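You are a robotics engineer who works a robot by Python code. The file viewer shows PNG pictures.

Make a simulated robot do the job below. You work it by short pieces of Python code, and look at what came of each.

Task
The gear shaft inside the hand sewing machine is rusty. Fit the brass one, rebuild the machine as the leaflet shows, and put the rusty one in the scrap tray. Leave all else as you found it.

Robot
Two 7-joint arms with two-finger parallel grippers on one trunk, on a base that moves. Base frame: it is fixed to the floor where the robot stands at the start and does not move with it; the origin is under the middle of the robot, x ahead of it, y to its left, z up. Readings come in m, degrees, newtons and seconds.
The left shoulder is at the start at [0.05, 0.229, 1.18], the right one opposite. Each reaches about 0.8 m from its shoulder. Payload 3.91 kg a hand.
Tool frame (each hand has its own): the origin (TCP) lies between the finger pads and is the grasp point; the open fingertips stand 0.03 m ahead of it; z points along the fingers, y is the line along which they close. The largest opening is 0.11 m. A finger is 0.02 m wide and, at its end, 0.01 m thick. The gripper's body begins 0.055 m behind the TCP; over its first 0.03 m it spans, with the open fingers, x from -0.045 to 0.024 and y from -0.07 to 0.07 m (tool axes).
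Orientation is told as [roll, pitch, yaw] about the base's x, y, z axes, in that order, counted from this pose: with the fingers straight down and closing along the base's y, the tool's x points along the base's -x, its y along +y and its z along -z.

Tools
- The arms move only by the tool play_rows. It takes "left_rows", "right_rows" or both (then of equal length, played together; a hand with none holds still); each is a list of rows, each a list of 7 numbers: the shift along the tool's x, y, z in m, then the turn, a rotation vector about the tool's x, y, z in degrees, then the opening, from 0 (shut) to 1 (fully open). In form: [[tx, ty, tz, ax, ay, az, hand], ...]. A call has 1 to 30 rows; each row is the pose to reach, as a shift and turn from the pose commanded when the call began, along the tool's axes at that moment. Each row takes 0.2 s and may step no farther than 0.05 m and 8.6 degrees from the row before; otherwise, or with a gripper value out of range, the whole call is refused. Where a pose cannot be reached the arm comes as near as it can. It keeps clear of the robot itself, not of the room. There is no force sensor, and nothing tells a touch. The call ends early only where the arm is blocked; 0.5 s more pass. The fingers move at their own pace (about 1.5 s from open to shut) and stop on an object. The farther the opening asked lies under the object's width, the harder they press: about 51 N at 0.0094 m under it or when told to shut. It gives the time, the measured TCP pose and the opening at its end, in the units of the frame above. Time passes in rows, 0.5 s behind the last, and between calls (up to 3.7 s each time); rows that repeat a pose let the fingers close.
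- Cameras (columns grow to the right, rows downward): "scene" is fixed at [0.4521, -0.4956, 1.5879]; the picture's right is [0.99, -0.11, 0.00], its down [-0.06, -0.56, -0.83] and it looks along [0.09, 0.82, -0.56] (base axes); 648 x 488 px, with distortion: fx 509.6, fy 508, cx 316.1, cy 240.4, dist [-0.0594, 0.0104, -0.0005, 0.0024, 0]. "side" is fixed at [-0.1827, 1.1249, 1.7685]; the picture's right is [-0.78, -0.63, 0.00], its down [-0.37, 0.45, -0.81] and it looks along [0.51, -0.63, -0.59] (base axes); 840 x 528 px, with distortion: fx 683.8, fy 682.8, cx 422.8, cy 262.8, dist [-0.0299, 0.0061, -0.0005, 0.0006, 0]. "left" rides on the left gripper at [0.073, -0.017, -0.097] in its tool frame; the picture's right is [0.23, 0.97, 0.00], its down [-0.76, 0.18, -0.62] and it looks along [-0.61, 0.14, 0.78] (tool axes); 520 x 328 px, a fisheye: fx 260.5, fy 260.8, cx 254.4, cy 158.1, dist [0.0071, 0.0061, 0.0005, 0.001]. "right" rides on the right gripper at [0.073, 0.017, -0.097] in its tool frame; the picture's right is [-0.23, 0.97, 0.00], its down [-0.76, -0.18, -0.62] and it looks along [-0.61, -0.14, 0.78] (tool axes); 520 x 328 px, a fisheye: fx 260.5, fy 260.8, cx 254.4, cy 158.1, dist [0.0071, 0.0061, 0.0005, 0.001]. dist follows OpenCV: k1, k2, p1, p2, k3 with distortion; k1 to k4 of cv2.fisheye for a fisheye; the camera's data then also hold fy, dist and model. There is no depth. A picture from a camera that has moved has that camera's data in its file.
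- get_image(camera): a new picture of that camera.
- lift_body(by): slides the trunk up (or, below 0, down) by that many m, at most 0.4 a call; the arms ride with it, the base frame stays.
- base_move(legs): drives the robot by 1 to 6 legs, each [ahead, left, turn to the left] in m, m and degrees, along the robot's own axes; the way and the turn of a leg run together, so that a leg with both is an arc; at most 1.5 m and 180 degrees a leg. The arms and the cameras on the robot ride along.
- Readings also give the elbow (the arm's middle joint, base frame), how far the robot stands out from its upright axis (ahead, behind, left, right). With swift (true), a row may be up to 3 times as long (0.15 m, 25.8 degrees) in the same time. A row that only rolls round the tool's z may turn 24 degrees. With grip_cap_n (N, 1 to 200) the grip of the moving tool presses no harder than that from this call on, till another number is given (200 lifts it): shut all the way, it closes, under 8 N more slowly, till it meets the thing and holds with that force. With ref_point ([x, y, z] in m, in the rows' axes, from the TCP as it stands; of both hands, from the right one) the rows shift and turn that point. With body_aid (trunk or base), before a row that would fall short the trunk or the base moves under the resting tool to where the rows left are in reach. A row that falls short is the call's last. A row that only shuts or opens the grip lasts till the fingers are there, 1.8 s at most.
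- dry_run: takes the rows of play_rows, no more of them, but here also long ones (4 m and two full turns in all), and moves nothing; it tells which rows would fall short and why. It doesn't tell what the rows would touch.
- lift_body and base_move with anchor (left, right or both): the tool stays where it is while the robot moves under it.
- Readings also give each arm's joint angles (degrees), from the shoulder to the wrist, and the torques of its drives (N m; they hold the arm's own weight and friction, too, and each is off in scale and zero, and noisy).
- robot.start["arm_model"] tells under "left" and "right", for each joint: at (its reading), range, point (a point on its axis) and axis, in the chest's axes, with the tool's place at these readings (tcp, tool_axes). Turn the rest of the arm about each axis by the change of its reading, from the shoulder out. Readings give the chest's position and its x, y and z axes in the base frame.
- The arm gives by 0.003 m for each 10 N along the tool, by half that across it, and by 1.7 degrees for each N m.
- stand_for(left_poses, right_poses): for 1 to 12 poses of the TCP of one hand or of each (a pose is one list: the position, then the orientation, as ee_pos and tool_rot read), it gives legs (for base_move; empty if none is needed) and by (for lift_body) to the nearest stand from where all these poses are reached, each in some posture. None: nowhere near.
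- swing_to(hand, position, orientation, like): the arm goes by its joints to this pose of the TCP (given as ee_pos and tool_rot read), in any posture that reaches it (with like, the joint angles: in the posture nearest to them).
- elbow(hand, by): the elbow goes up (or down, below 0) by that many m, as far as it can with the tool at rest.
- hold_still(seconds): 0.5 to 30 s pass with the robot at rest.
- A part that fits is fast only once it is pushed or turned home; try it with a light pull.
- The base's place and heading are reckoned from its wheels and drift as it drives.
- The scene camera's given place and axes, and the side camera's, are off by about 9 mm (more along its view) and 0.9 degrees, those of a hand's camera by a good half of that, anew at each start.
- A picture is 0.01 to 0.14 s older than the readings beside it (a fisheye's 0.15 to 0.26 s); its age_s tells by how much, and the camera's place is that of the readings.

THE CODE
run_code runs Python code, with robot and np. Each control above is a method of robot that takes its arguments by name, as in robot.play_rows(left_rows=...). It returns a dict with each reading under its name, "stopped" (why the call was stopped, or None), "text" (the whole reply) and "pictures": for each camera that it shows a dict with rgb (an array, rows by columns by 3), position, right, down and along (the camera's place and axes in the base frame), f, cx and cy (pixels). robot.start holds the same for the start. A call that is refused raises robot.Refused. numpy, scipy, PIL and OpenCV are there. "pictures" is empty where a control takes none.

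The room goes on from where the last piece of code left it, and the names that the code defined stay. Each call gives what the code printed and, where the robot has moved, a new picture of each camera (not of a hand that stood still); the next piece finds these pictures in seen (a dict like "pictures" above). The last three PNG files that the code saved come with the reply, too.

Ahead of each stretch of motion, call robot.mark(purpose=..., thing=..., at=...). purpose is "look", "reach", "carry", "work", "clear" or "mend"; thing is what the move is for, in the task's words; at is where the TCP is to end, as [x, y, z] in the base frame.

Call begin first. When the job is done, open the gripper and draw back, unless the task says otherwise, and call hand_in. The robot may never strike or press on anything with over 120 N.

Request:
begin()

```text
The code runs in /workdir/runs/start0.
time: 0.0
left_ee_pos: [0.2984, 0.4243, 1.2704]
left_tool_rot: [-0.1, -0.1, 0.1]
left_gripper_width: 0.1104
left_joint angles: [14.9, 123.9, 11.4, 100.0, 129.3, -108.1, 15.5]
left_joint torques: [3.58, 8.23, 4.2, -2.61, 0.03, -0.04, -0.09]
left_elbow: [0.0222, 0.4838, 1.356]
right_ee_pos: [0.288, 0.0152, 1.2951]
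right_tool_rot: [0.1, 0.1, 0.1]
right_gripper_width: 0.1098
right_joint angles: [121.3, 7.4, -64.4, 90.4, -55.1, 115.2, -81.7]
right_joint torques: [9.88, 1.98, 4.4, -2.76, -0.01, 0.02, 0.03]
right_elbow: [0.3095, -0.2492, 1.3476]
trunk travel left (down, up): [-0.4, 0.103]
robot x, y, heading: [0.0004, 0.0004, 0.2]
stands out: [0.375, 0.295, 0.553, 0.314]
chest position: [-0.0003, -0.0003, 1.18]
chest axes: [[1.0, 0.0, 0.0], [0.0, 1.0, 0.0], [0.0, 0.0, 1.0]]
at 0 s; pictures: scene, right, left, side
```

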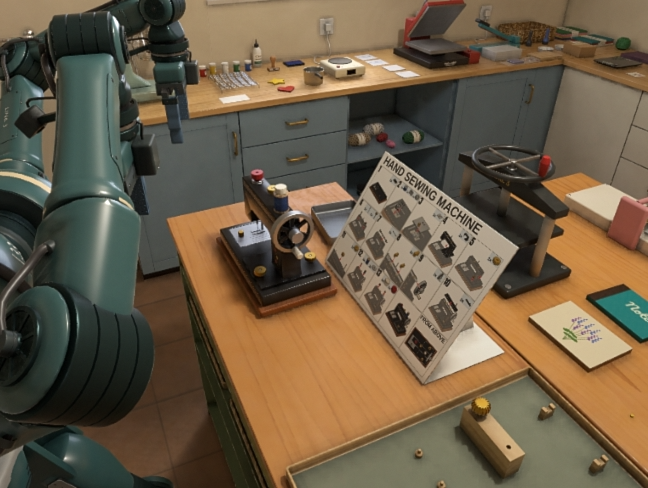

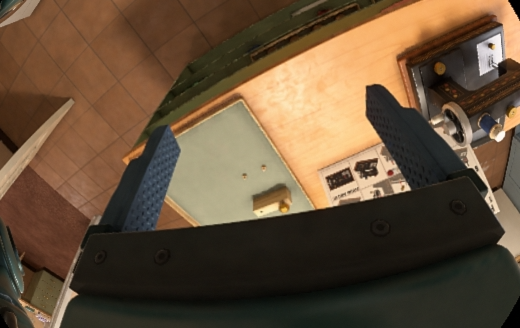

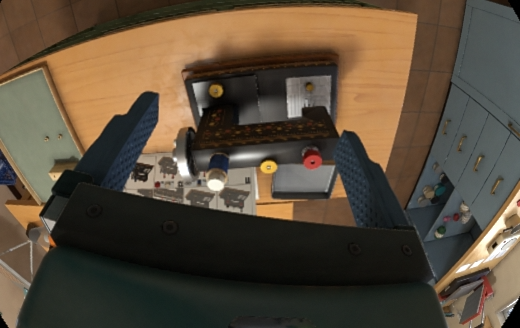

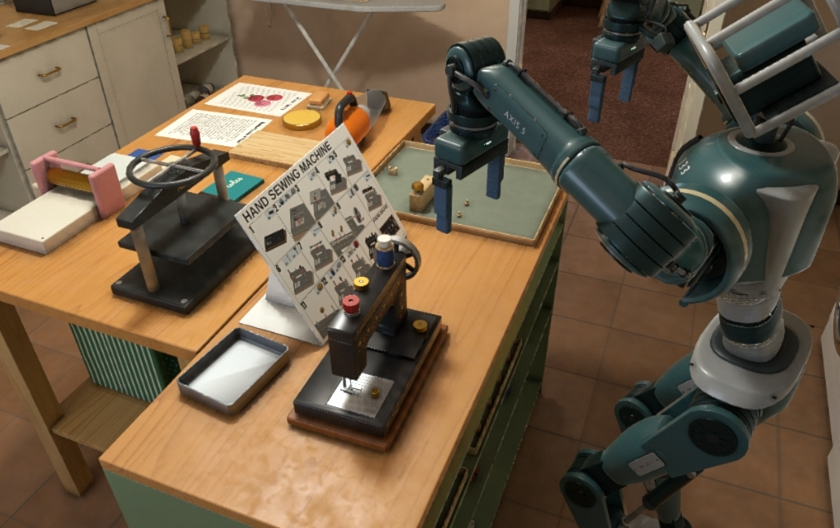

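```python
import cv2, numpy as np
from PIL import Image
print(robot.start.keys())
for k,v in robot.start['pictures'].items():
    print(k,{a:(b if a!='rgb' else b.shape) for a,b in v.items()})
print(robot.start['arm_model'])
def crop(p,box,s,name):
    im=Image.fromarray(p['rgb'] if isinstance(p,dict) else p).crop(box)
    im=im.resize((int(im.width*s),int(im.height*s)),Image.BICUBIC); im.save(name); return im
P0=robot.start['pictures']
crop(P0['scene'],(310,140,530,400),5,'a.png')
crop(P0['side'],(220,110,460,460),4,'b.png')
crop(P0['scene'],(200,150,360,330),6,'c.png')
```

```text
dict_keys(['stopped', 'text', 'time', 'left_ee_pos', 'left_tool_rot', 'left_gripper_width', 'left_joint angles', 'left_joint torques', 'left_elbow', 'right_ee_pos', 'right_tool_rot', 'right_gripper_width', 'right_joint angles', 'right_joint torques', 'right_elbow', 'trunk travel left (down, up)', 'robot x, y, heading', 'stands out', 'chest position', 'chest axes', 'pictures', 'arm_model'])
scene {'position': array([ 0.4521, -0.4956,  1.5879]), 'right': array([ 0.9943, -0.1066,  0.    ]), 'down': array([-0.0597, -0.5568, -0.8285]), 'along': array([ 0.0883,  0.8238, -0.56  ]), 'f': 509.6, 'cx': 316.1, 'cy': 240.4, 'fy': 508.0, 'dist': array([-0.0594,  0.0104, -0.0005,  0.0024,  0.    ]), 'model': 'radial', 'age_s': 0.089, 'rgb': (488, 648, 3)}
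right {'position': array([0.2145, 0.0307, 1.3941]), 'right': array([0.2271, 0.9739, 0.0019]), 'down': array([ 0.7607, -0.1787,  0.6241]), 'along': array([ 0.6082, -0.1403, -0.7813]), 'f': 260.5, 'cx': 254.4, 'cy': 158.1, 'fy': 260.8, 'dist': array([0.0071, 0.0061, 0.0005, 0.001 ]), 'model': 'fisheye', 'age_s': 0.234, 'rgb': (328, 520, 3)}
left {'position': array([0.2258, 0.4077, 1.3668]), 'right': array([-2.289e-01,  9.734e-01,  1.000e-04]), 'down': array([0.7603, 0.1786, 0.6244]), 'along': array([ 0.6078,  0.143 , -0.7811]), 'f': 260.5, 'cx': 254.4, 'cy': 158.1, 'fy': 260.8, 'dist': array([0.0071, 0.0061, 0.0005, 0.001 ]), 'model': 'fisheye', 'age_s': 0.203, 'rgb': (328, 520, 3)}
side {'position': array([-0.1827,  1.1249,  1.7685]), 'right': array([-0.7764, -0.6303,  0.    ]), 'down': array([-0.369 ,  0.4545, -0.8107]), 'along': array([ 0.511 , -0.6294, -0.5855]), 'f': 683.8, 'cx': 422.8, 'cy': 262.8, 'fy': 682.8, 'dist': array([-0.0299,  0.0061, -0.0005,  0.0006,  0.    ]), 'model': 'radial', 'age_s': 0.073, 'rgb': (528, 840, 3)}
{'left': {'at': [14.89, 123.9, 11.43, 99.98, 129.27, -108.06, 15.51], 'range': [[-66.0, 170.0], [-23.0, 147.0], [-147.0, 147.0], [2.0, 144.0], [-164.0, 164.0], [-115.0, 115.0], [-172.0, 172.0]], 'point': [[0.05, 0.1646, 0.0], [0.05, 0.229, 0.0], [0.0367, 0.3062, 0.0501], [0.0237, 0.4841, 0.1753], [0.1119, 0.4758, 0.2172], [0.2988, 0.4243, 0.2807], [0.2989, 0.4243, 0.2257]], 'axis': [[0.0, -1.0, 0.0], [0.9664, 0.0, 0.257], [0.1433, -0.83, -0.539], [0.4006, 0.5467, -0.7353], [-0.9161, 0.2527, -0.3113], [-0.2657, -0.9641, -0.0006], [-0.0015, -0.0002, 1.0]], 'slides': [False, False, False, False, False, False, False], 'tcp': [0.2991, 0.4243, 0.0907], 'tool_axes': [[-1.0, -0.0018, -0.0015], [-0.0018, 1.0, 0.0002], [0.0015, 0.0002, -1.0]]}, 'right':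 {'at': [121.27, 7.45, -64.39, 90.42, -55.1, 115.16, -81.66], 'range': [[-66.0, 170.0], [-23.0, 147.0], [-147.0, 147.0], [2.0, 144.0], [-164.0, 164.0], [-115.0, 115.0], [-172.0, 172.0]], 'point': [[0.05, -0.1646, 0.0], [0.05, -0.229, 0.0], [0.1288, -0.2411, 0.0479], [0.3102, -0.2513, 0.1682], [0.3146, -0.1678, 0.2195], [0.288, 0.0148, 0.3064], [0.288, 0.0148, 0.2514]], 'axis': [[0.0, -1.0, 0.0], [0.5191, 0.0, -0.8547], [0.8475, -0.1296, 0.5147], [-0.516, -0.4286, 0.7417], [-0.1307, 0.8951, 0.4264], [-0.9895, -0.1443, -0.0004], [0.0002, 0.0013, -1.0]], 'slides': [False, False, False, False, False, False, False], 'tcp': [0.288, 0.015, 0.1164], 'tool_axes': [[-1.0, 0.0007, -0.0002], [0.0007, 1.0, 0.0013], [0.0002, 0.0013, -1.0]]}}
at 0 s; pictures: a.png, b.png, c.png
```

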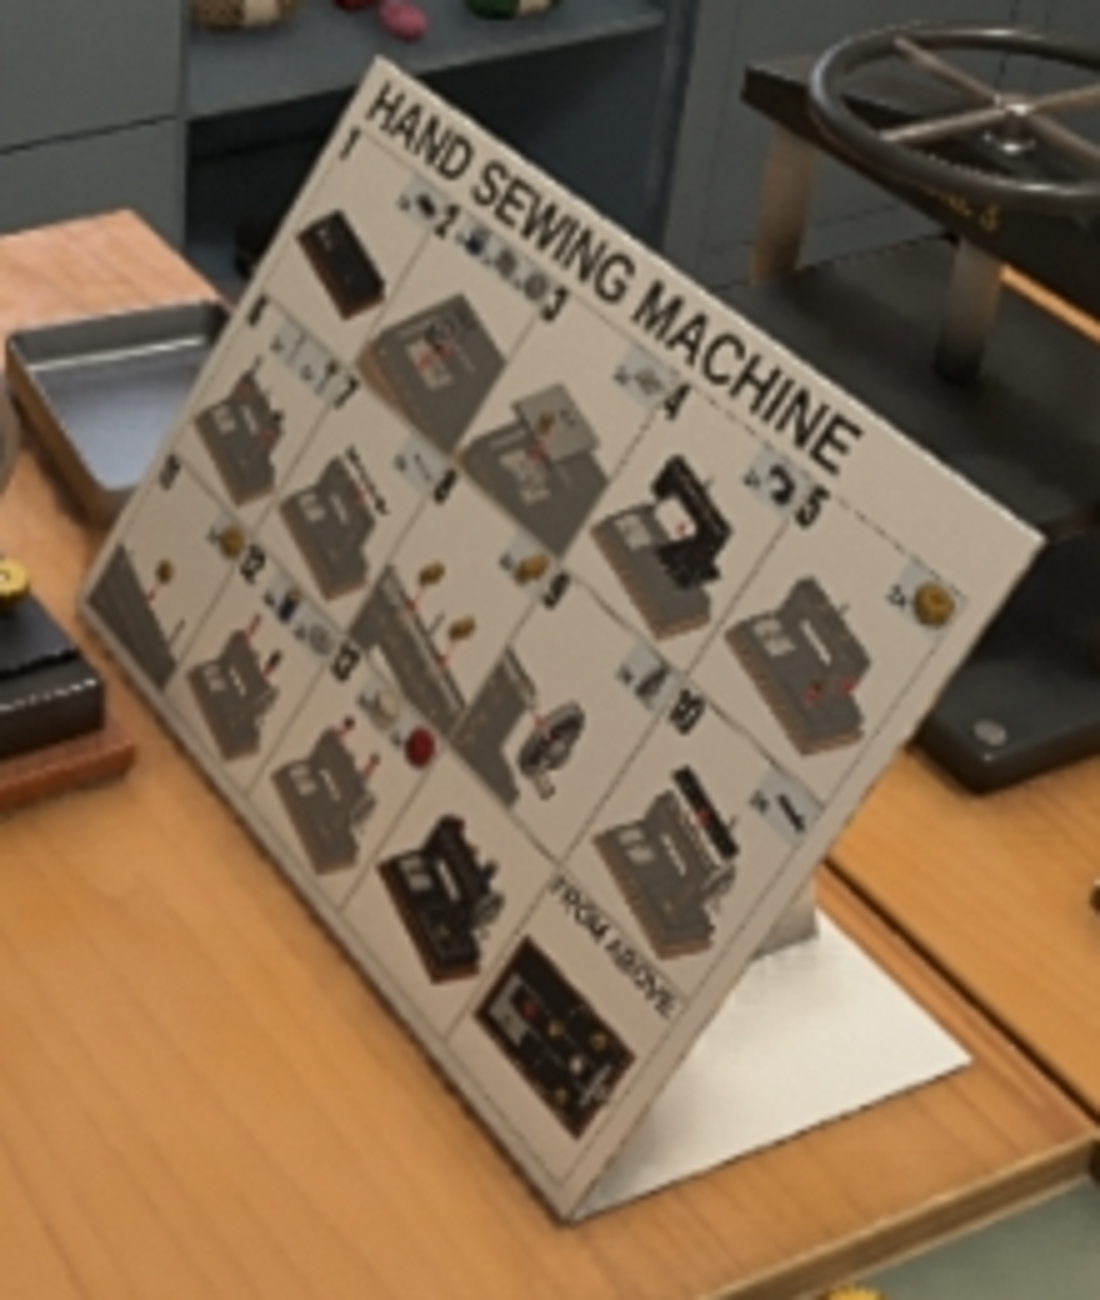

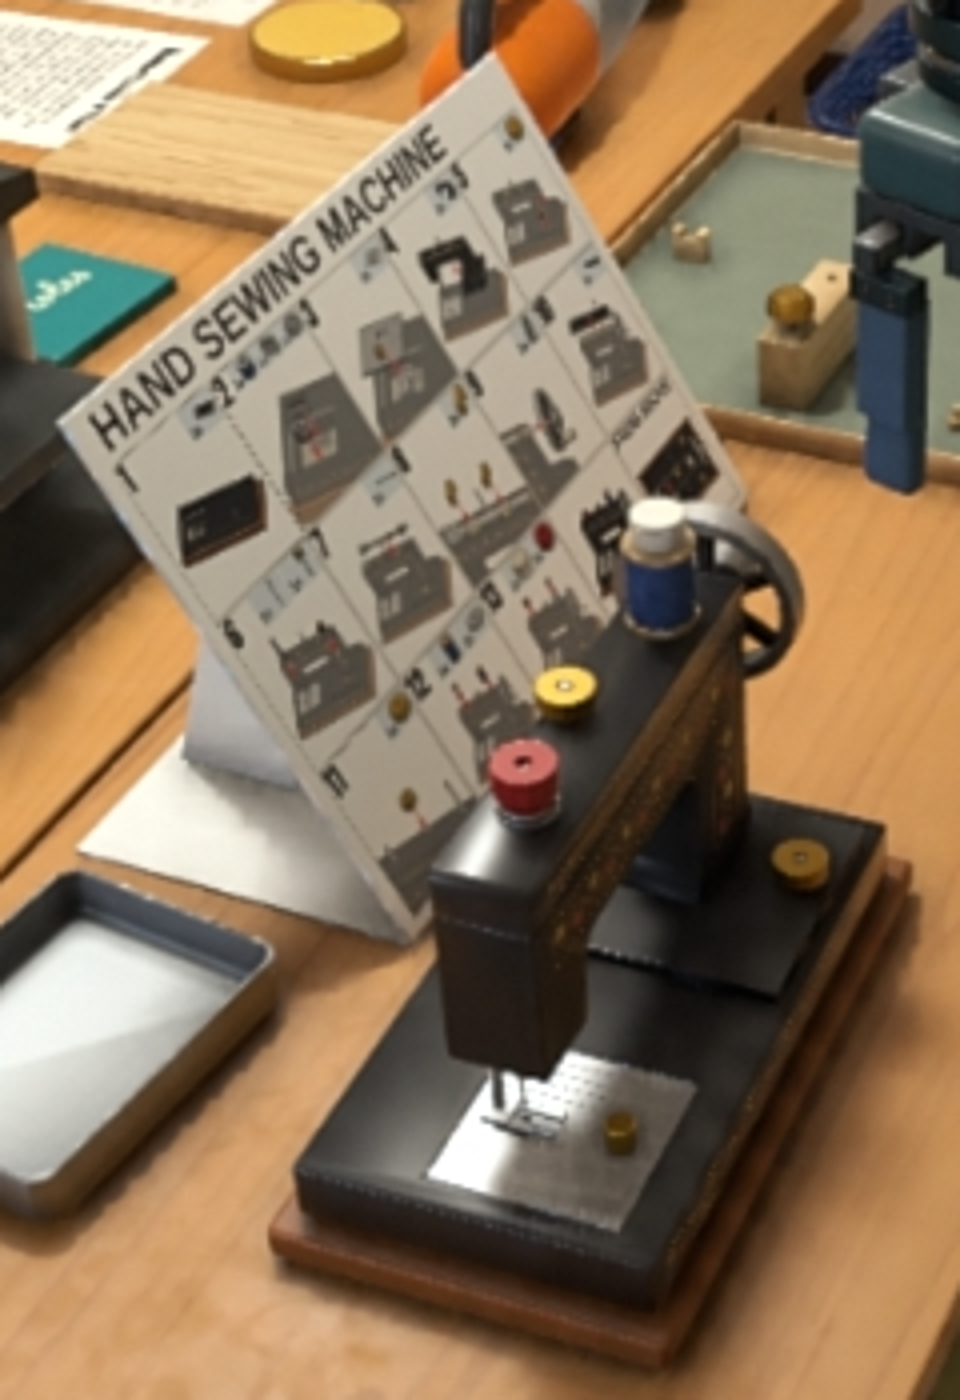

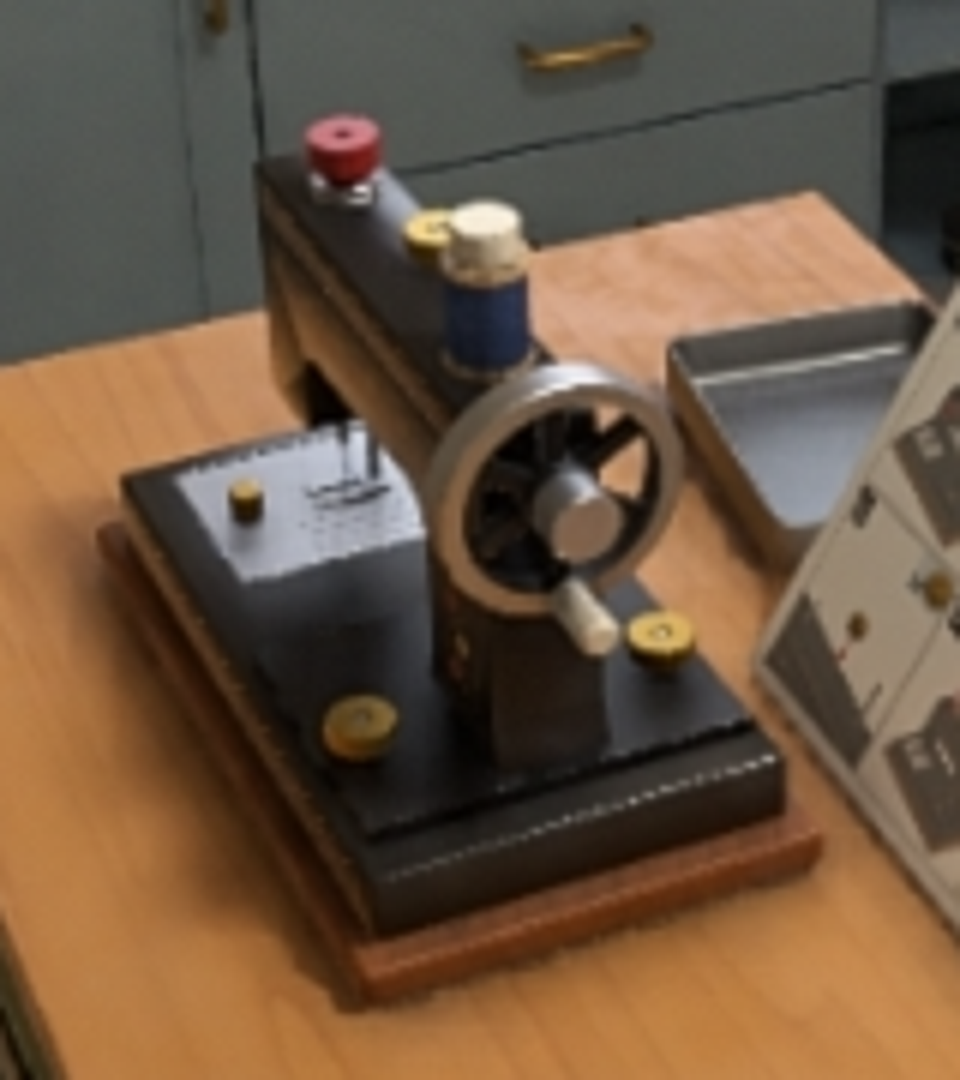

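```python
def grab(cam,n=1):
    ps=[robot.get_image(camera=cam)['pictures'][cam] for i in range(n)]
    p=dict(ps[-1]); p['rgb']=np.clip(np.mean([q['rgb'].astype(float) for q in ps],0)+.5,0,255).astype(np.uint8)
    return p
S0=grab('scene',6); D0=grab('side',6); L0=grab('left',4); R0=grab('right',4)
def rect(p,pts,W,H,name):
    M=cv2.getPerspectiveTransform(np.float32(pts),np.float32([[0,0],[W,0],[W,H],[0,H]]))
    im=cv2.warpPerspective(p['rgb'],M,(W,H),flags=cv2.INTER_CUBIC); Image.fromarray(im).save(name); return im
rect(S0,[(310+378/5,140+55/5),(310+1045/5,140+540/5),(310+570/5,140+1220/5),(310+78/5,140+605/5)],1500,1100,'a.png')
crop(S0,(280,360,648,488),4,'b.png')
crop(D0,(370,130,580,260),6,'c.png')
```

```text
at 0 s; pictures: a.png, b.png, c.png
```

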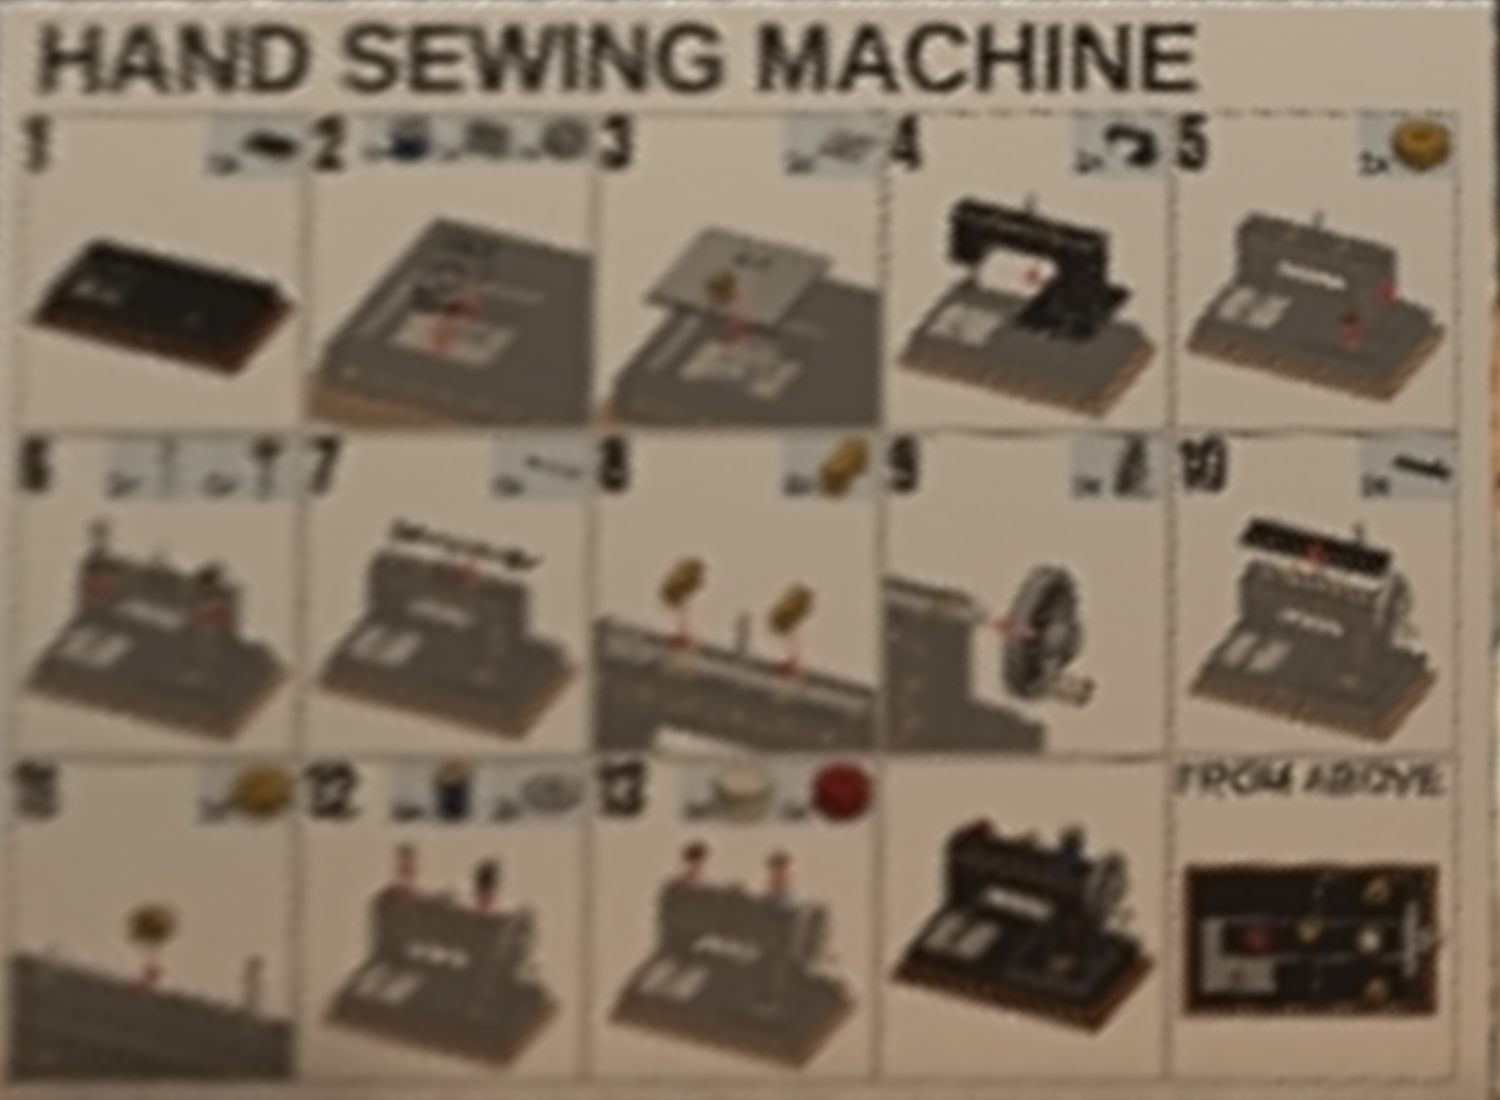

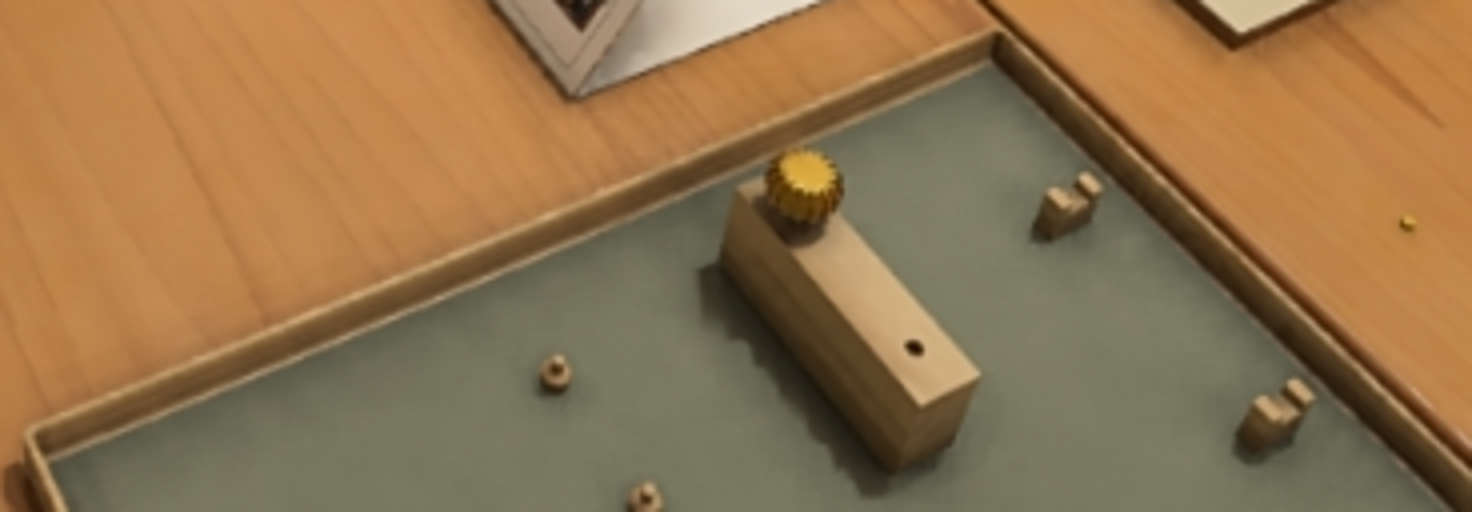

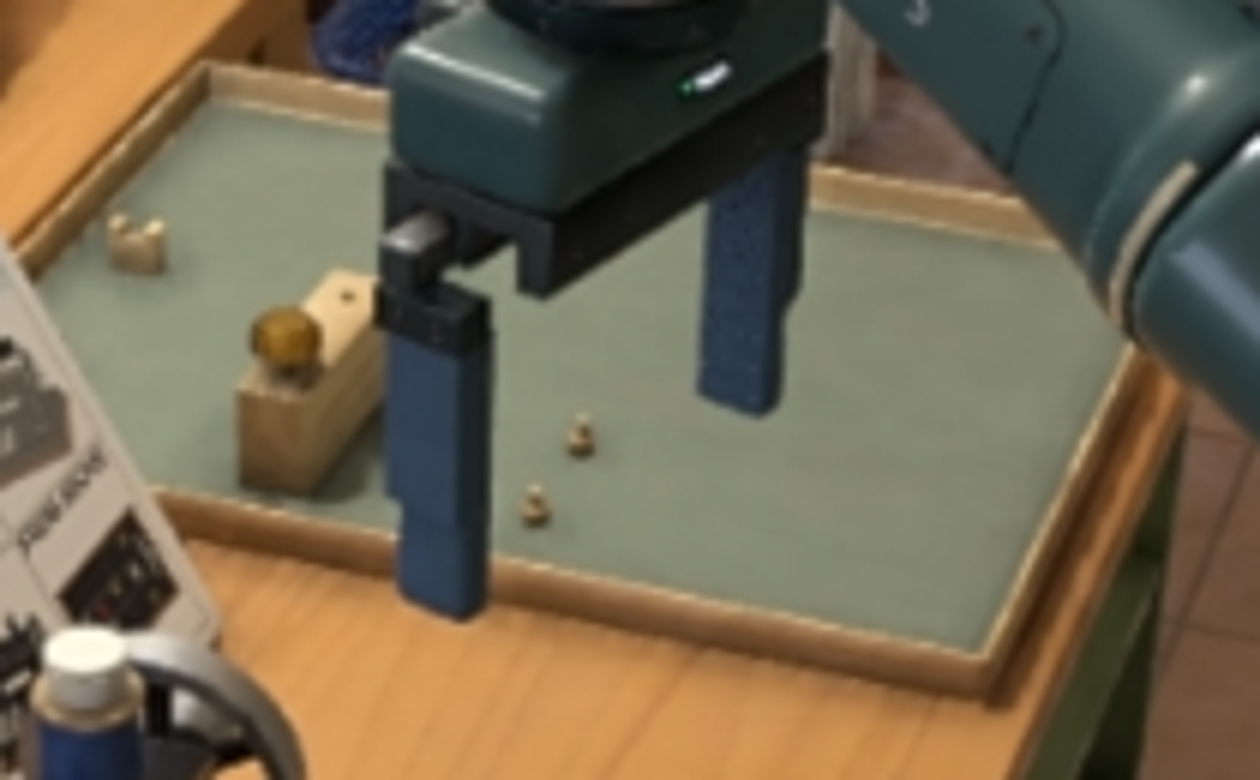

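```python
from scipy.spatial.transform import Rotation as Rot
from scipy.optimize import least_squares
np.set_printoptions(precision=4,suppress=True,linewidth=160)
def Kof(p): return np.array([[p['f'],0,p['cx']],[0,p['fy'],p['cy']],[0,0,1.]])
def Rof(p):
    M=np.array([p['right'],p['down'],p['along']],float).T
    u,s,vt=np.linalg.svd(M); return u@vt
def undist(p,uv):
    uv=np.array(uv,float).reshape(-1,1,2)
    if p['model']=='fisheye':
        x=(uv[:,0,0]-p['cx'])/p['f']; y=(uv[:,0,1]-p['cy'])/p['fy']; td=np.hypot(x,y); k=p['dist']; t=td.copy()
        for i in range(12): t=td/(1+k[0]*t**2+k[1]*t**4+k[2]*t**6+k[3]*t**8)
        s=np.sin(t)/np.maximum(td,1e-9)
        return np.c_[x*s,y*s,np.cos(t)]
    n=cv2.undistortPoints(uv,Kof(p),np.array(p['dist'],float)).reshape(-1,2)
    d=np.c_[n,np.ones(len(n))]; return d/np.linalg.norm(d,axis=1)[:,None]
def ray(p,uv): return (Rof(p)@undist(p,uv).T).T[0]
def projc(p,c):
    if p['model']=='fisheye':
        r=np.hypot(c[:,0],c[:,1]); t=np.arctan2(r,c[:,2]); k=p['dist']
        td=t*(1+k[0]*t**2+k[1]*t**4+k[2]*t**6+k[3]*t**8); s=td/np.maximum(r,1e-12)
        return np.c_[p['f']*c[:,0]*s+p['cx'],p['fy']*c[:,1]*s+p['cy']]
    x=c[:,0]/c[:,2]; y=c[:,1]/c[:,2]; r2=x*x+y*y; k=p['dist']
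    g=1+k[0]*r2+k[1]*r2**2+k[4]*r2**3
    xd=x*g+2*k[2]*x*y+k[3]*(r2+2*x*x); yd=y*g+k[2]*(r2+2*y*y)+2*k[3]*x*y
    return np.c_[p['f']*xd+p['cx'],p['fy']*yd+p['cy']]
def proj(p,X):
    X=np.array(X,float).reshape(-1,3); return projc(p,(X-p['position'])@Rof(p))
def tri(*obs):
    A=np.zeros((3,3)); b=np.zeros(3)
    for p,uv in obs:
        d=ray(p,uv); M=np.eye(3)-np.outer(d,d); A+=M; b+=M@p['position']
    X=np.linalg.solve(A,b)
    return X,[np.round(proj(p,X)[0]-uv,1).tolist() for p,uv in obs]
def onz(p,uv,z):
    d=ray(p,uv); return p['position']+d*(z-p['position'][2])/d[2]
from PIL import ImageDraw
def gcrop(p,box,s,name,step=10,pts=None):
    rgb=p['rgb'] if isinstance(p,dict) else p
    x0,y0,x1,y1=box
    M=np.array([[1/s,0,x0],[0,1/s,y0]],float)
    im=Image.fromarray(cv2.warpAffine(rgb,M,(int((x1-x0)*s),int((y1-y0)*s)),flags=cv2.INTER_CUBIC|cv2.WARP_INVERSE_MAP))
    d=ImageDraw.Draw(im)
    if step:
      for x in range(int(np.ceil(x0/step))*step,x1,step):
        d.line([((x-x0)*s,0),((x-x0)*s,8)],fill=(255,255,0)); d.text(((x-x0)*s+2,8),str(x),fill=(255,255,0))
      for y in range(int(np.ceil(y0/step))*step,y1,step):
        d.line([(0,(y-y0)*s),(8,(y-y0)*s)],fill=(255,255,0)); d.text((10,(y-y0)*s-5),str(y),fill=(255,255,0))
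    if pts is not None:
        for u,v in pts:
            a,b=(u-x0)*s,(v-y0)*s; d.ellipse([a-1.5,b-1.5,a+1.5,b+1.5],fill=(0,255,0))
    if name: im.save(name)
    return im
gcrop(L0,(160,40,360,210),6,'a.png')
gcrop(R0,(360,10,520,170),7,'b.png')
gcrop(R0,(160,90,400,220),6,'c.png')
```

```text
at 0 s; pictures: a.png, b.png, c.png
```

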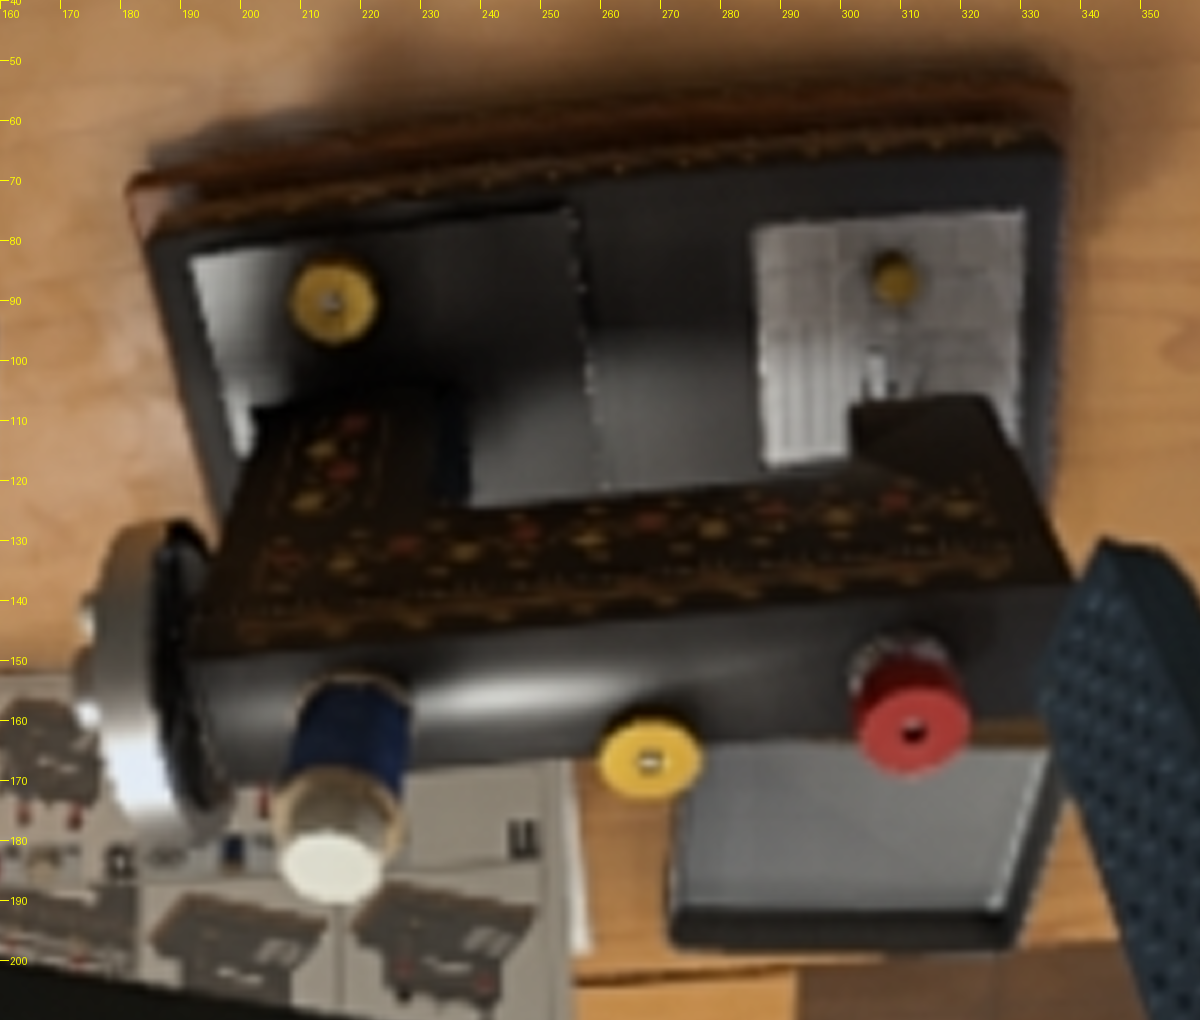

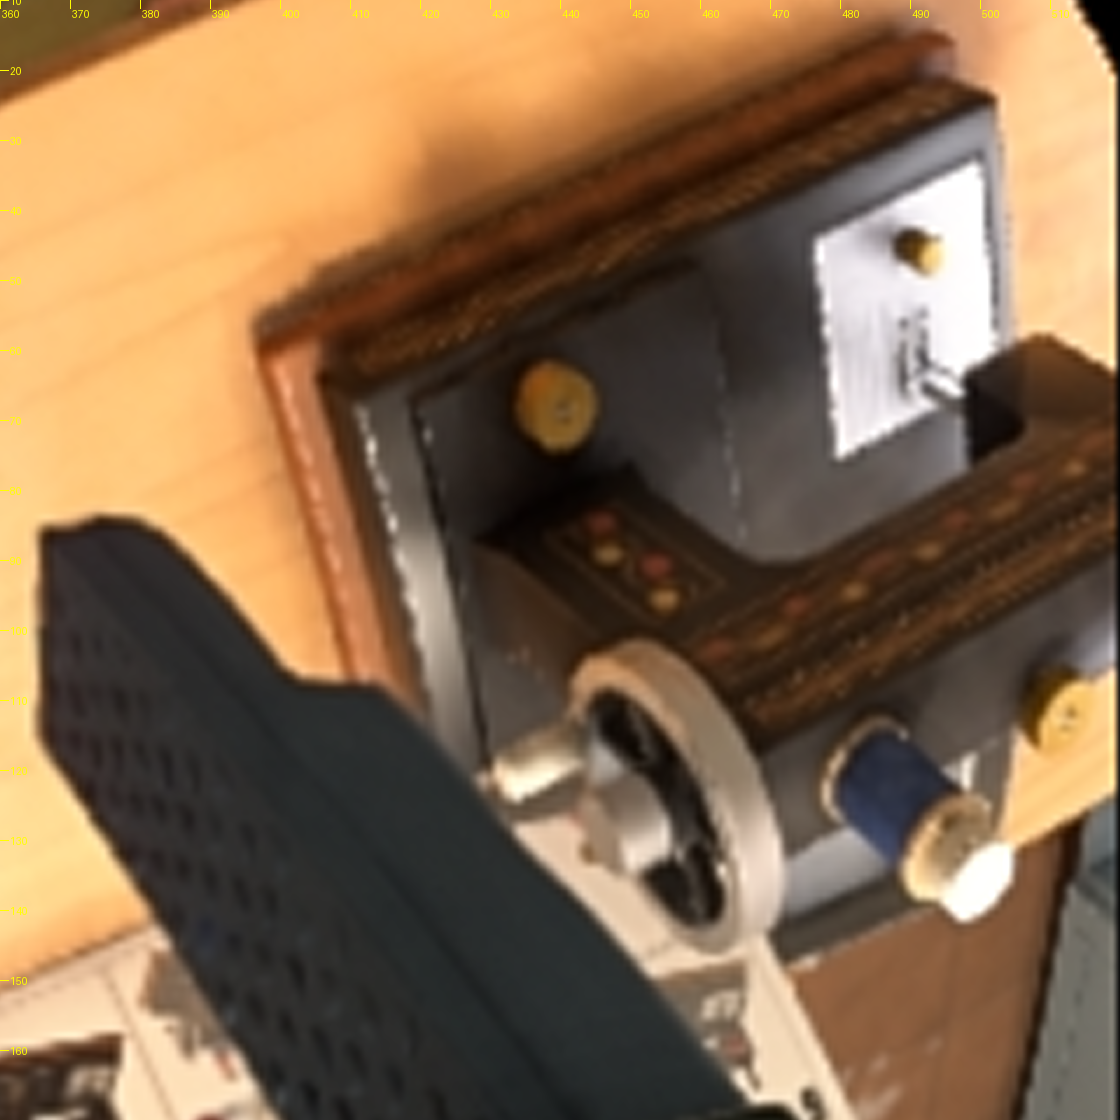

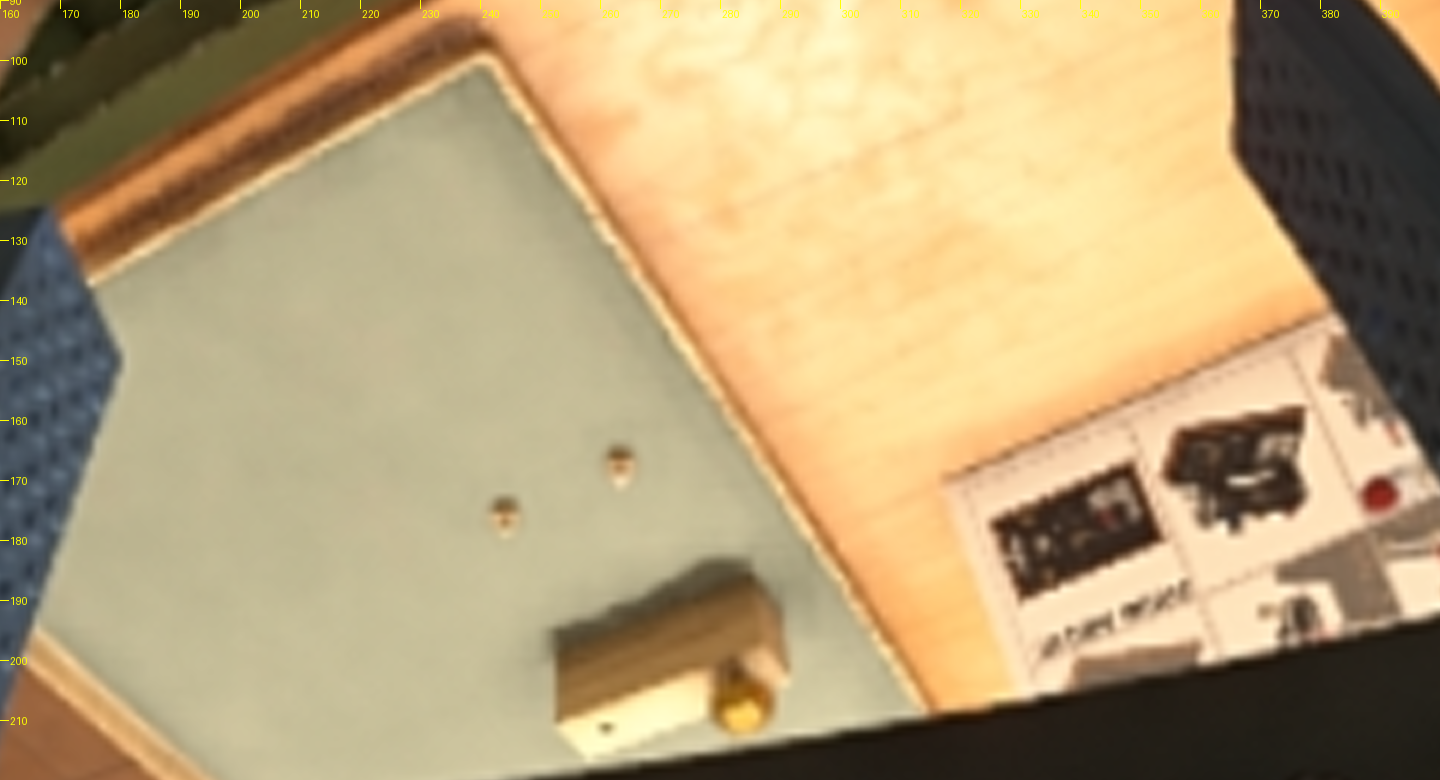

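```python
gcrop(S0,(210,160,345,325),7,'a.png')
gcrop(D0,(280,225,455,460),5.5,'b.png')
gcrop(S0,(400,385,620,488),6,'c.png')
```

```text
at 0 s; pictures: a.png, b.png, c.png
```

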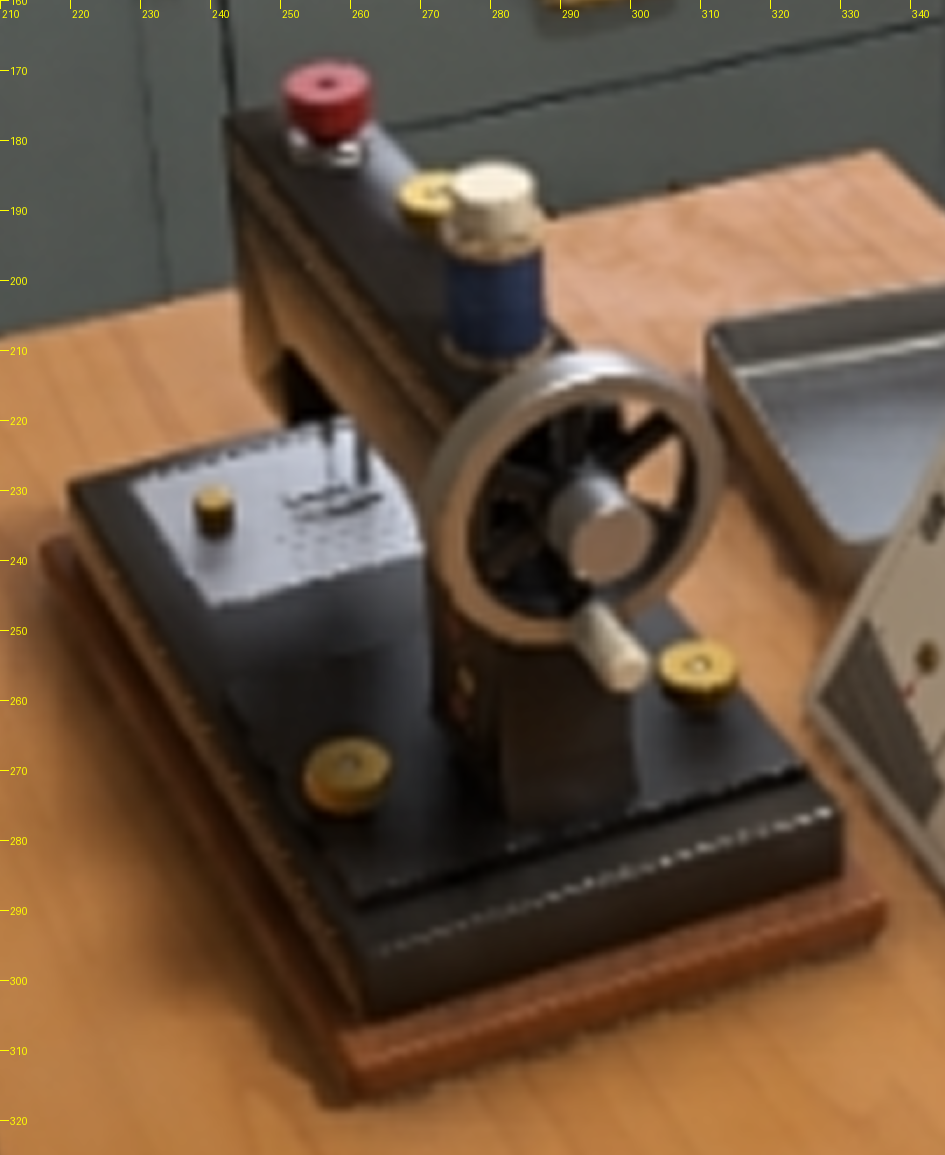

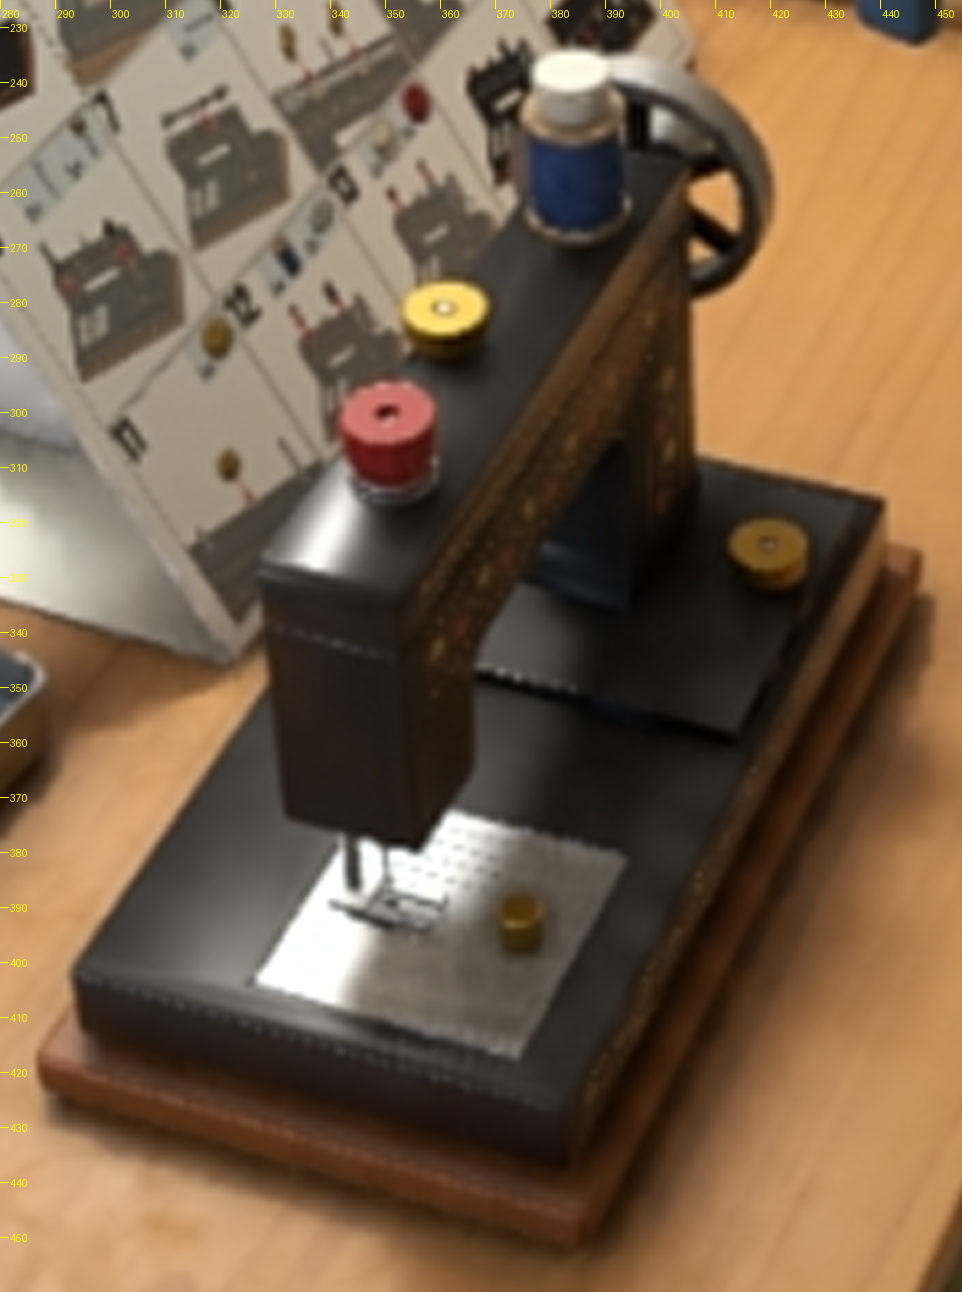

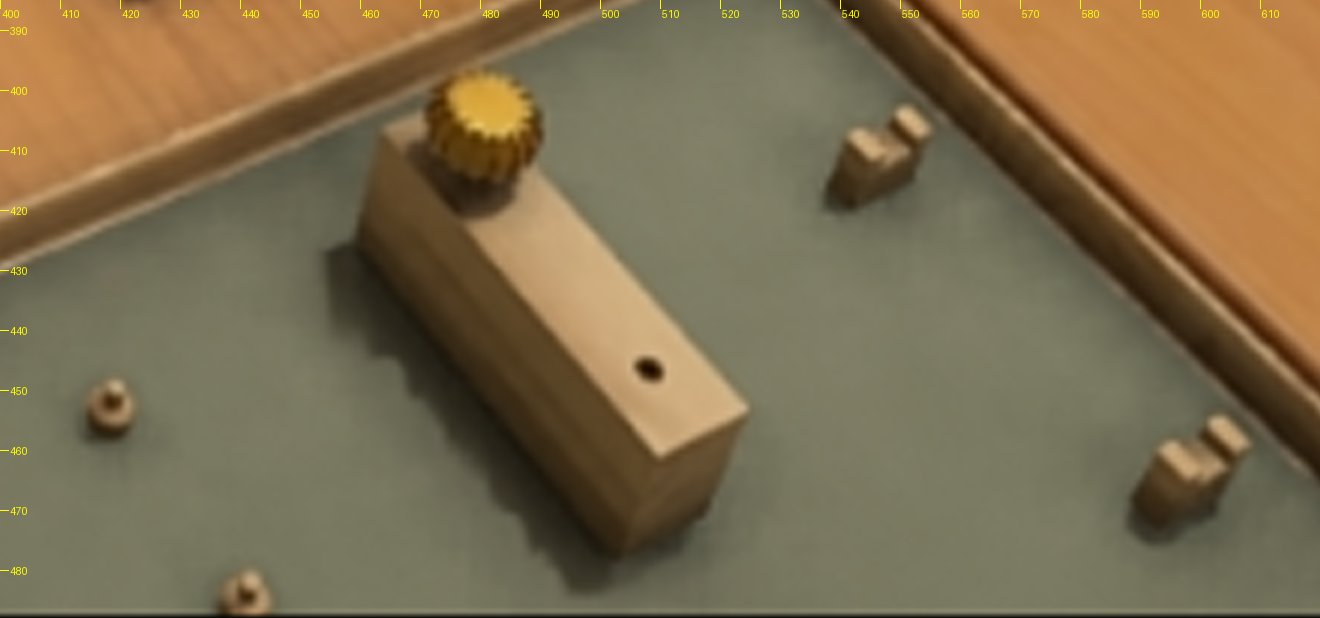

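```python
for p,n in ((S0,'scene'),(D0,'side'),(L0,'left'),(R0,'right')): p['cam']=n
OBS=[]
def ob(name,*a):
    for p,uv in a: OBS.append((name,p,np.array(uv,float)))
ob('red',(S0,(256.7,171.7)),(D0,(350.4,299.9)),(L0,(312.2,161.5)))
ob('nut',(S0,(272.3,187.0)),(D0,(360.9,280.8)),(L0,(268.5,167.0)),(R0,(512.6,112.1)))
ob('cap',(S0,(280.4,186.0)),(D0,(383.6,238.1)),(L0,(215.3,184.7)),(R0,(499.6,135.7)))
ob('bnut',(S0,(259.9,269.3)),(D0,(419.6,323.9)),(L0,(215.3,90.3)),(R0,(440.3,68.4)))
ob('pknob',(S0,(240.6,231.1)),(D0,(374.7,390.8)),(L0,(309.5,87.3)),(R0,(492.4,46.6)))
ob('pl1',(S0,(228.9,228.9)),(D0,(374.4,417.4)),(L0,(330.7,75)),(R0,(500,32.9)))
ob('pl2',(S0,(240.3,246.7)),(D0,(394,380.8)),(L0,(285.8,78)),(R0,(476.4,44)))
ob('gear',(S0,(481.2,402.2)),(D0,(417.3,184.6)),(R0,(283.7,208.7)))
ob('hole',(S0,(508.2,446.5)),(D0,(427.6,178.9)),(R0,(261,211.3)))
ob('peg1',(S0,(419.2,449.5)),(D0,(459.1,210.9)),(R0,(263.5,169.7)))
ob('peg2',(S0,(441.5,481.3)),(D0,(466.8,199.3)),(R0,(244.3,177.7)))
CAMS=['scene','side','left','right']
COR={c:np.zeros(6) for c in CAMS}
def cor(p,c=None):
    c=COR[p['cam']] if c is None else c
    R=Rof(p); q=dict(p); q['position']=p['position']+R@c[:3]; R2=R@Rot.from_rotvec(c[3:]).as_matrix()
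    q['right'],q['down'],q['along']=R2.T; return q
PT={}
def BA(verbose=True,sig=0.5):
    names=sorted(set(n for n,_,_ in OBS))
    names=[n for n in names if sum(1 for m,_,_ in OBS if m==n)>1]
    X0=[tri(*[(cor(p),uv) for m,p,uv in OBS if m==n])[0] for n in names]
    x0=np.r_[np.concatenate([COR[c] for c in CAMS]),np.ravel(X0)]
    O=[(names.index(n),p,uv) for n,p,uv in OBS if n in names]
    def f(x):
        r=[]; cache={}
        for i,p,uv in O:
            if id(p) not in cache:
                k=CAMS.index(p['cam']); cache[id(p)]=cor(p,x[6*k:6*k+6])
            r.append((proj(cache[id(p)],x[24+3*i:27+3*i])[0]-uv)/sig)
        for k,c in enumerate(CAMS):
            s=1 if k<2 else .55
            r.append(x[6*k:6*k+3]/(0.006*s)); r.append(x[6*k+3:6*k+6]/(np.radians(.6)*s))
        return np.concatenate(r)
    s=least_squares(f,x0,loss='soft_l1',x_scale=0.01)
    for k,c in enumerate(CAMS): COR[c]=s.x[6*k:6*k+6]
    r=f(s.x)*sig
    for i,n in enumerate(names):
        PT[n]=s.x[24+3*i:27+3*i]
        if verbose: print(n,PT[n],[np.round(r[2*j:2*j+2],1).tolist() for j,o in enumerate(O) if o[0]==i])
    for c in CAMS: print(c,COR[c][:3]*1000,np.degrees(COR[c][3:]))
BA()
```

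```text
bnut [0.4271 0.3863 0.9296] [[0.0, -0.1], [0.0, 0.1], [-0.1, -0.1], [-0.1, 0.0]]
cap [0.4817 0.4155 1.1128] [[-0.1, -0.2], [-0.2, 0.1], [-0.1, -0.1], [-0.1, -0.0]]
gear [ 0.763  -0.0138  0.9321] [[-0.1, 0.3], [-0.2, -0.5], [0.4, -0.1]]
hole [ 0.7835 -0.0818  0.9105] [[0.2, -0.1], [0.3, 0.0], [0.1, -0.3]]
nut [0.4668 0.4901 1.0725] [[-0.0, -0.2], [0.1, 0.1], [0.1, -0.1], [-0.2, 0.3]]
peg1 [ 0.6584 -0.0484  0.8786] [[-0.0, -0.0], [-0.1, -0.0], [-0.1, -0.0]]
peg2 [ 0.676  -0.1049  0.8786] [[-0.1, 0.0], [-0.1, 0.2], [-0.1, 0.3]]
pknob [0.3846 0.5566 0.9206] [[0.2, 0.5], [-0.0, -0.2], [0.2, -0.1], [0.2, -0.1]]
pl1 [0.3536 0.5923 0.9081] [[-0.0, 0.1], [-0.1, -0.1], [0.0, 0.1], [-0.0, -0.3]]
pl2 [0.3825 0.5102 0.9081] [[0.0, -0.1], [0.1, 0.1], [-0.0, -0.0], [-0.1, 0.1]]
red [0.4349 0.5468 1.0832] [[0.0, 0.1], [0.2, 0.2], [0.0, 0.3]]
scene [-2.5816 -2.1417 -3.4379] [0.1279 0.2897 0.816 ]
side [1.386  6.9267 3.8849] [ 0.0369 -0.1435  0.0951]
left [ 2.25    0.9014 -2.8411] [0.0045 0.2263 0.342 ]
right [-0.5704  0.8926  4.5219] [ 0.0778 -0.028  -0.2283]
at 0 s; pictures: none, as the robot has not moved
```

```python
def T(*a): 
    X,r=tri(*[(cor(p),uv) for p,uv in a]); return X,r
def Z(p,uv,z): return onz(cor(p),uv,z)
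print('leaf TL',T((S0,(385.3,150.7)),(D0,(234,214))))
print('leaf TR',T((S0,(519,248)),(D0,(343.3,123))))
print('leaf BL',T((S0,(325,261)),(D0,(322,345.5))))
print('leaf BR',T((S0,(423.8,384)),(D0,(406,233)),(R0,(317,169.5))))
print('table corner far-left',T((S0,(335,181)),(D0,(99,459))))
print('tray corner',T((S0,(287.5,468)),(D0,(534.5,240)),(R0,(241,99.5))))
zt=0.86
for n,uv in dict(c1=(167,218),c2=(275,488),c3=(335,181)).items(): print(n,Z(S0,uv,zt))
for n,uv in dict(a=(239,326),b=(290,344),c=(229,409),d=(177,381)).items(): print('scrap',n,Z(D0,uv,zt+.025))
for n,uv in dict(a=(404,140),b=(534.5,240),c=(562,168)).items(): print('mat',n,Z(D0,uv,zt+.02))
print('mat d',Z(S0,(529,368),zt+.02))
print('vrest',Z(S0,(548,409),.885),Z(S0,(600,461),.885), T((S0,(600,460)),(D0,(392.5,167.5))))
print('hub',T((S0,(296,237.5)),(R0,(445,128))))
print('crank',T((S0,(299,256)),(R0,(432,122))))
u=(PT['pl1']-PT['pl2']);u[2]=0;u/=np.linalg.norm(u);print(u,np.degrees(np.arctan2(u[1],u[0])))
print(np.degrees(np.arctan2(*(PT['red']-PT['cap'])[1::-1])),np.degrees(np.arctan2(*(PT['gear']-PT['hole'])[1::-1])))
```

```text
leaf TL (array([0.7262, 0.5368, 1.1228]), [[0.6, -0.8], [0.8, 1.0]])
leaf TR (array([0.8526, 0.1343, 1.1206]), [[0.4, -0.4], [0.3, 0.3]])
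leaf BL (array([0.5834, 0.4923, 0.8602]), [[0.3, -0.2], [0.4, 0.3]])
leaf BR (array([0.7093, 0.0923, 0.8616]), [[-0.1, -0.4], [0.5, 0.9], [-0.1, 0.9]])
table corner far-left (array([0.671 , 0.9108, 0.8582]), [[0.2, -0.2], [0.5, 0.4]])
tray corner (array([ 0.4497, -0.055 ,  0.8784]), [[-1.3, 0.7], [-1.5, -0.6], [-0.3, -0.6]])
c1 [0.1731 0.7498 0.86  ]
c2 [ 0.4305 -0.0736  0.86  ]
c3 [0.6696 0.9059 0.86  ]
scrap a [0.7293 0.5728 0.885 ]
scrap b [0.6132 0.5448 0.885 ]
scrap c [0.5717 0.7201 0.885 ]
scrap d [0.6966 0.7374 0.885 ]
mat a [ 1.0208 -0.2651  0.88  ]
mat b [ 0.4444 -0.0526  0.88  ]
mat c [ 0.5721 -0.4027  0.88  ]
mat d [0.9041 0.0863 0.88  ]
vrest [ 0.8916 -0.0081  0.885 ] [ 0.9242 -0.111   0.885 ] (array([ 0.9271, -0.1082,  0.884 ]), [[0.6, -0.5], [0.3, 0.3]])
hub (array([0.5041, 0.3388, 1.0357]), [[-0.1, 0.2], [0.2, 0.2]])
crank (array([0.5089, 0.3277, 1.0004]), [[0.3, -0.7], [-0.5, -0.6]])
[-0.3319  0.9433  0.    ] 109.38113002941509
109.57774256055482 106.76169672102958
at 0 s; pictures: none, as the robot has not moved
```

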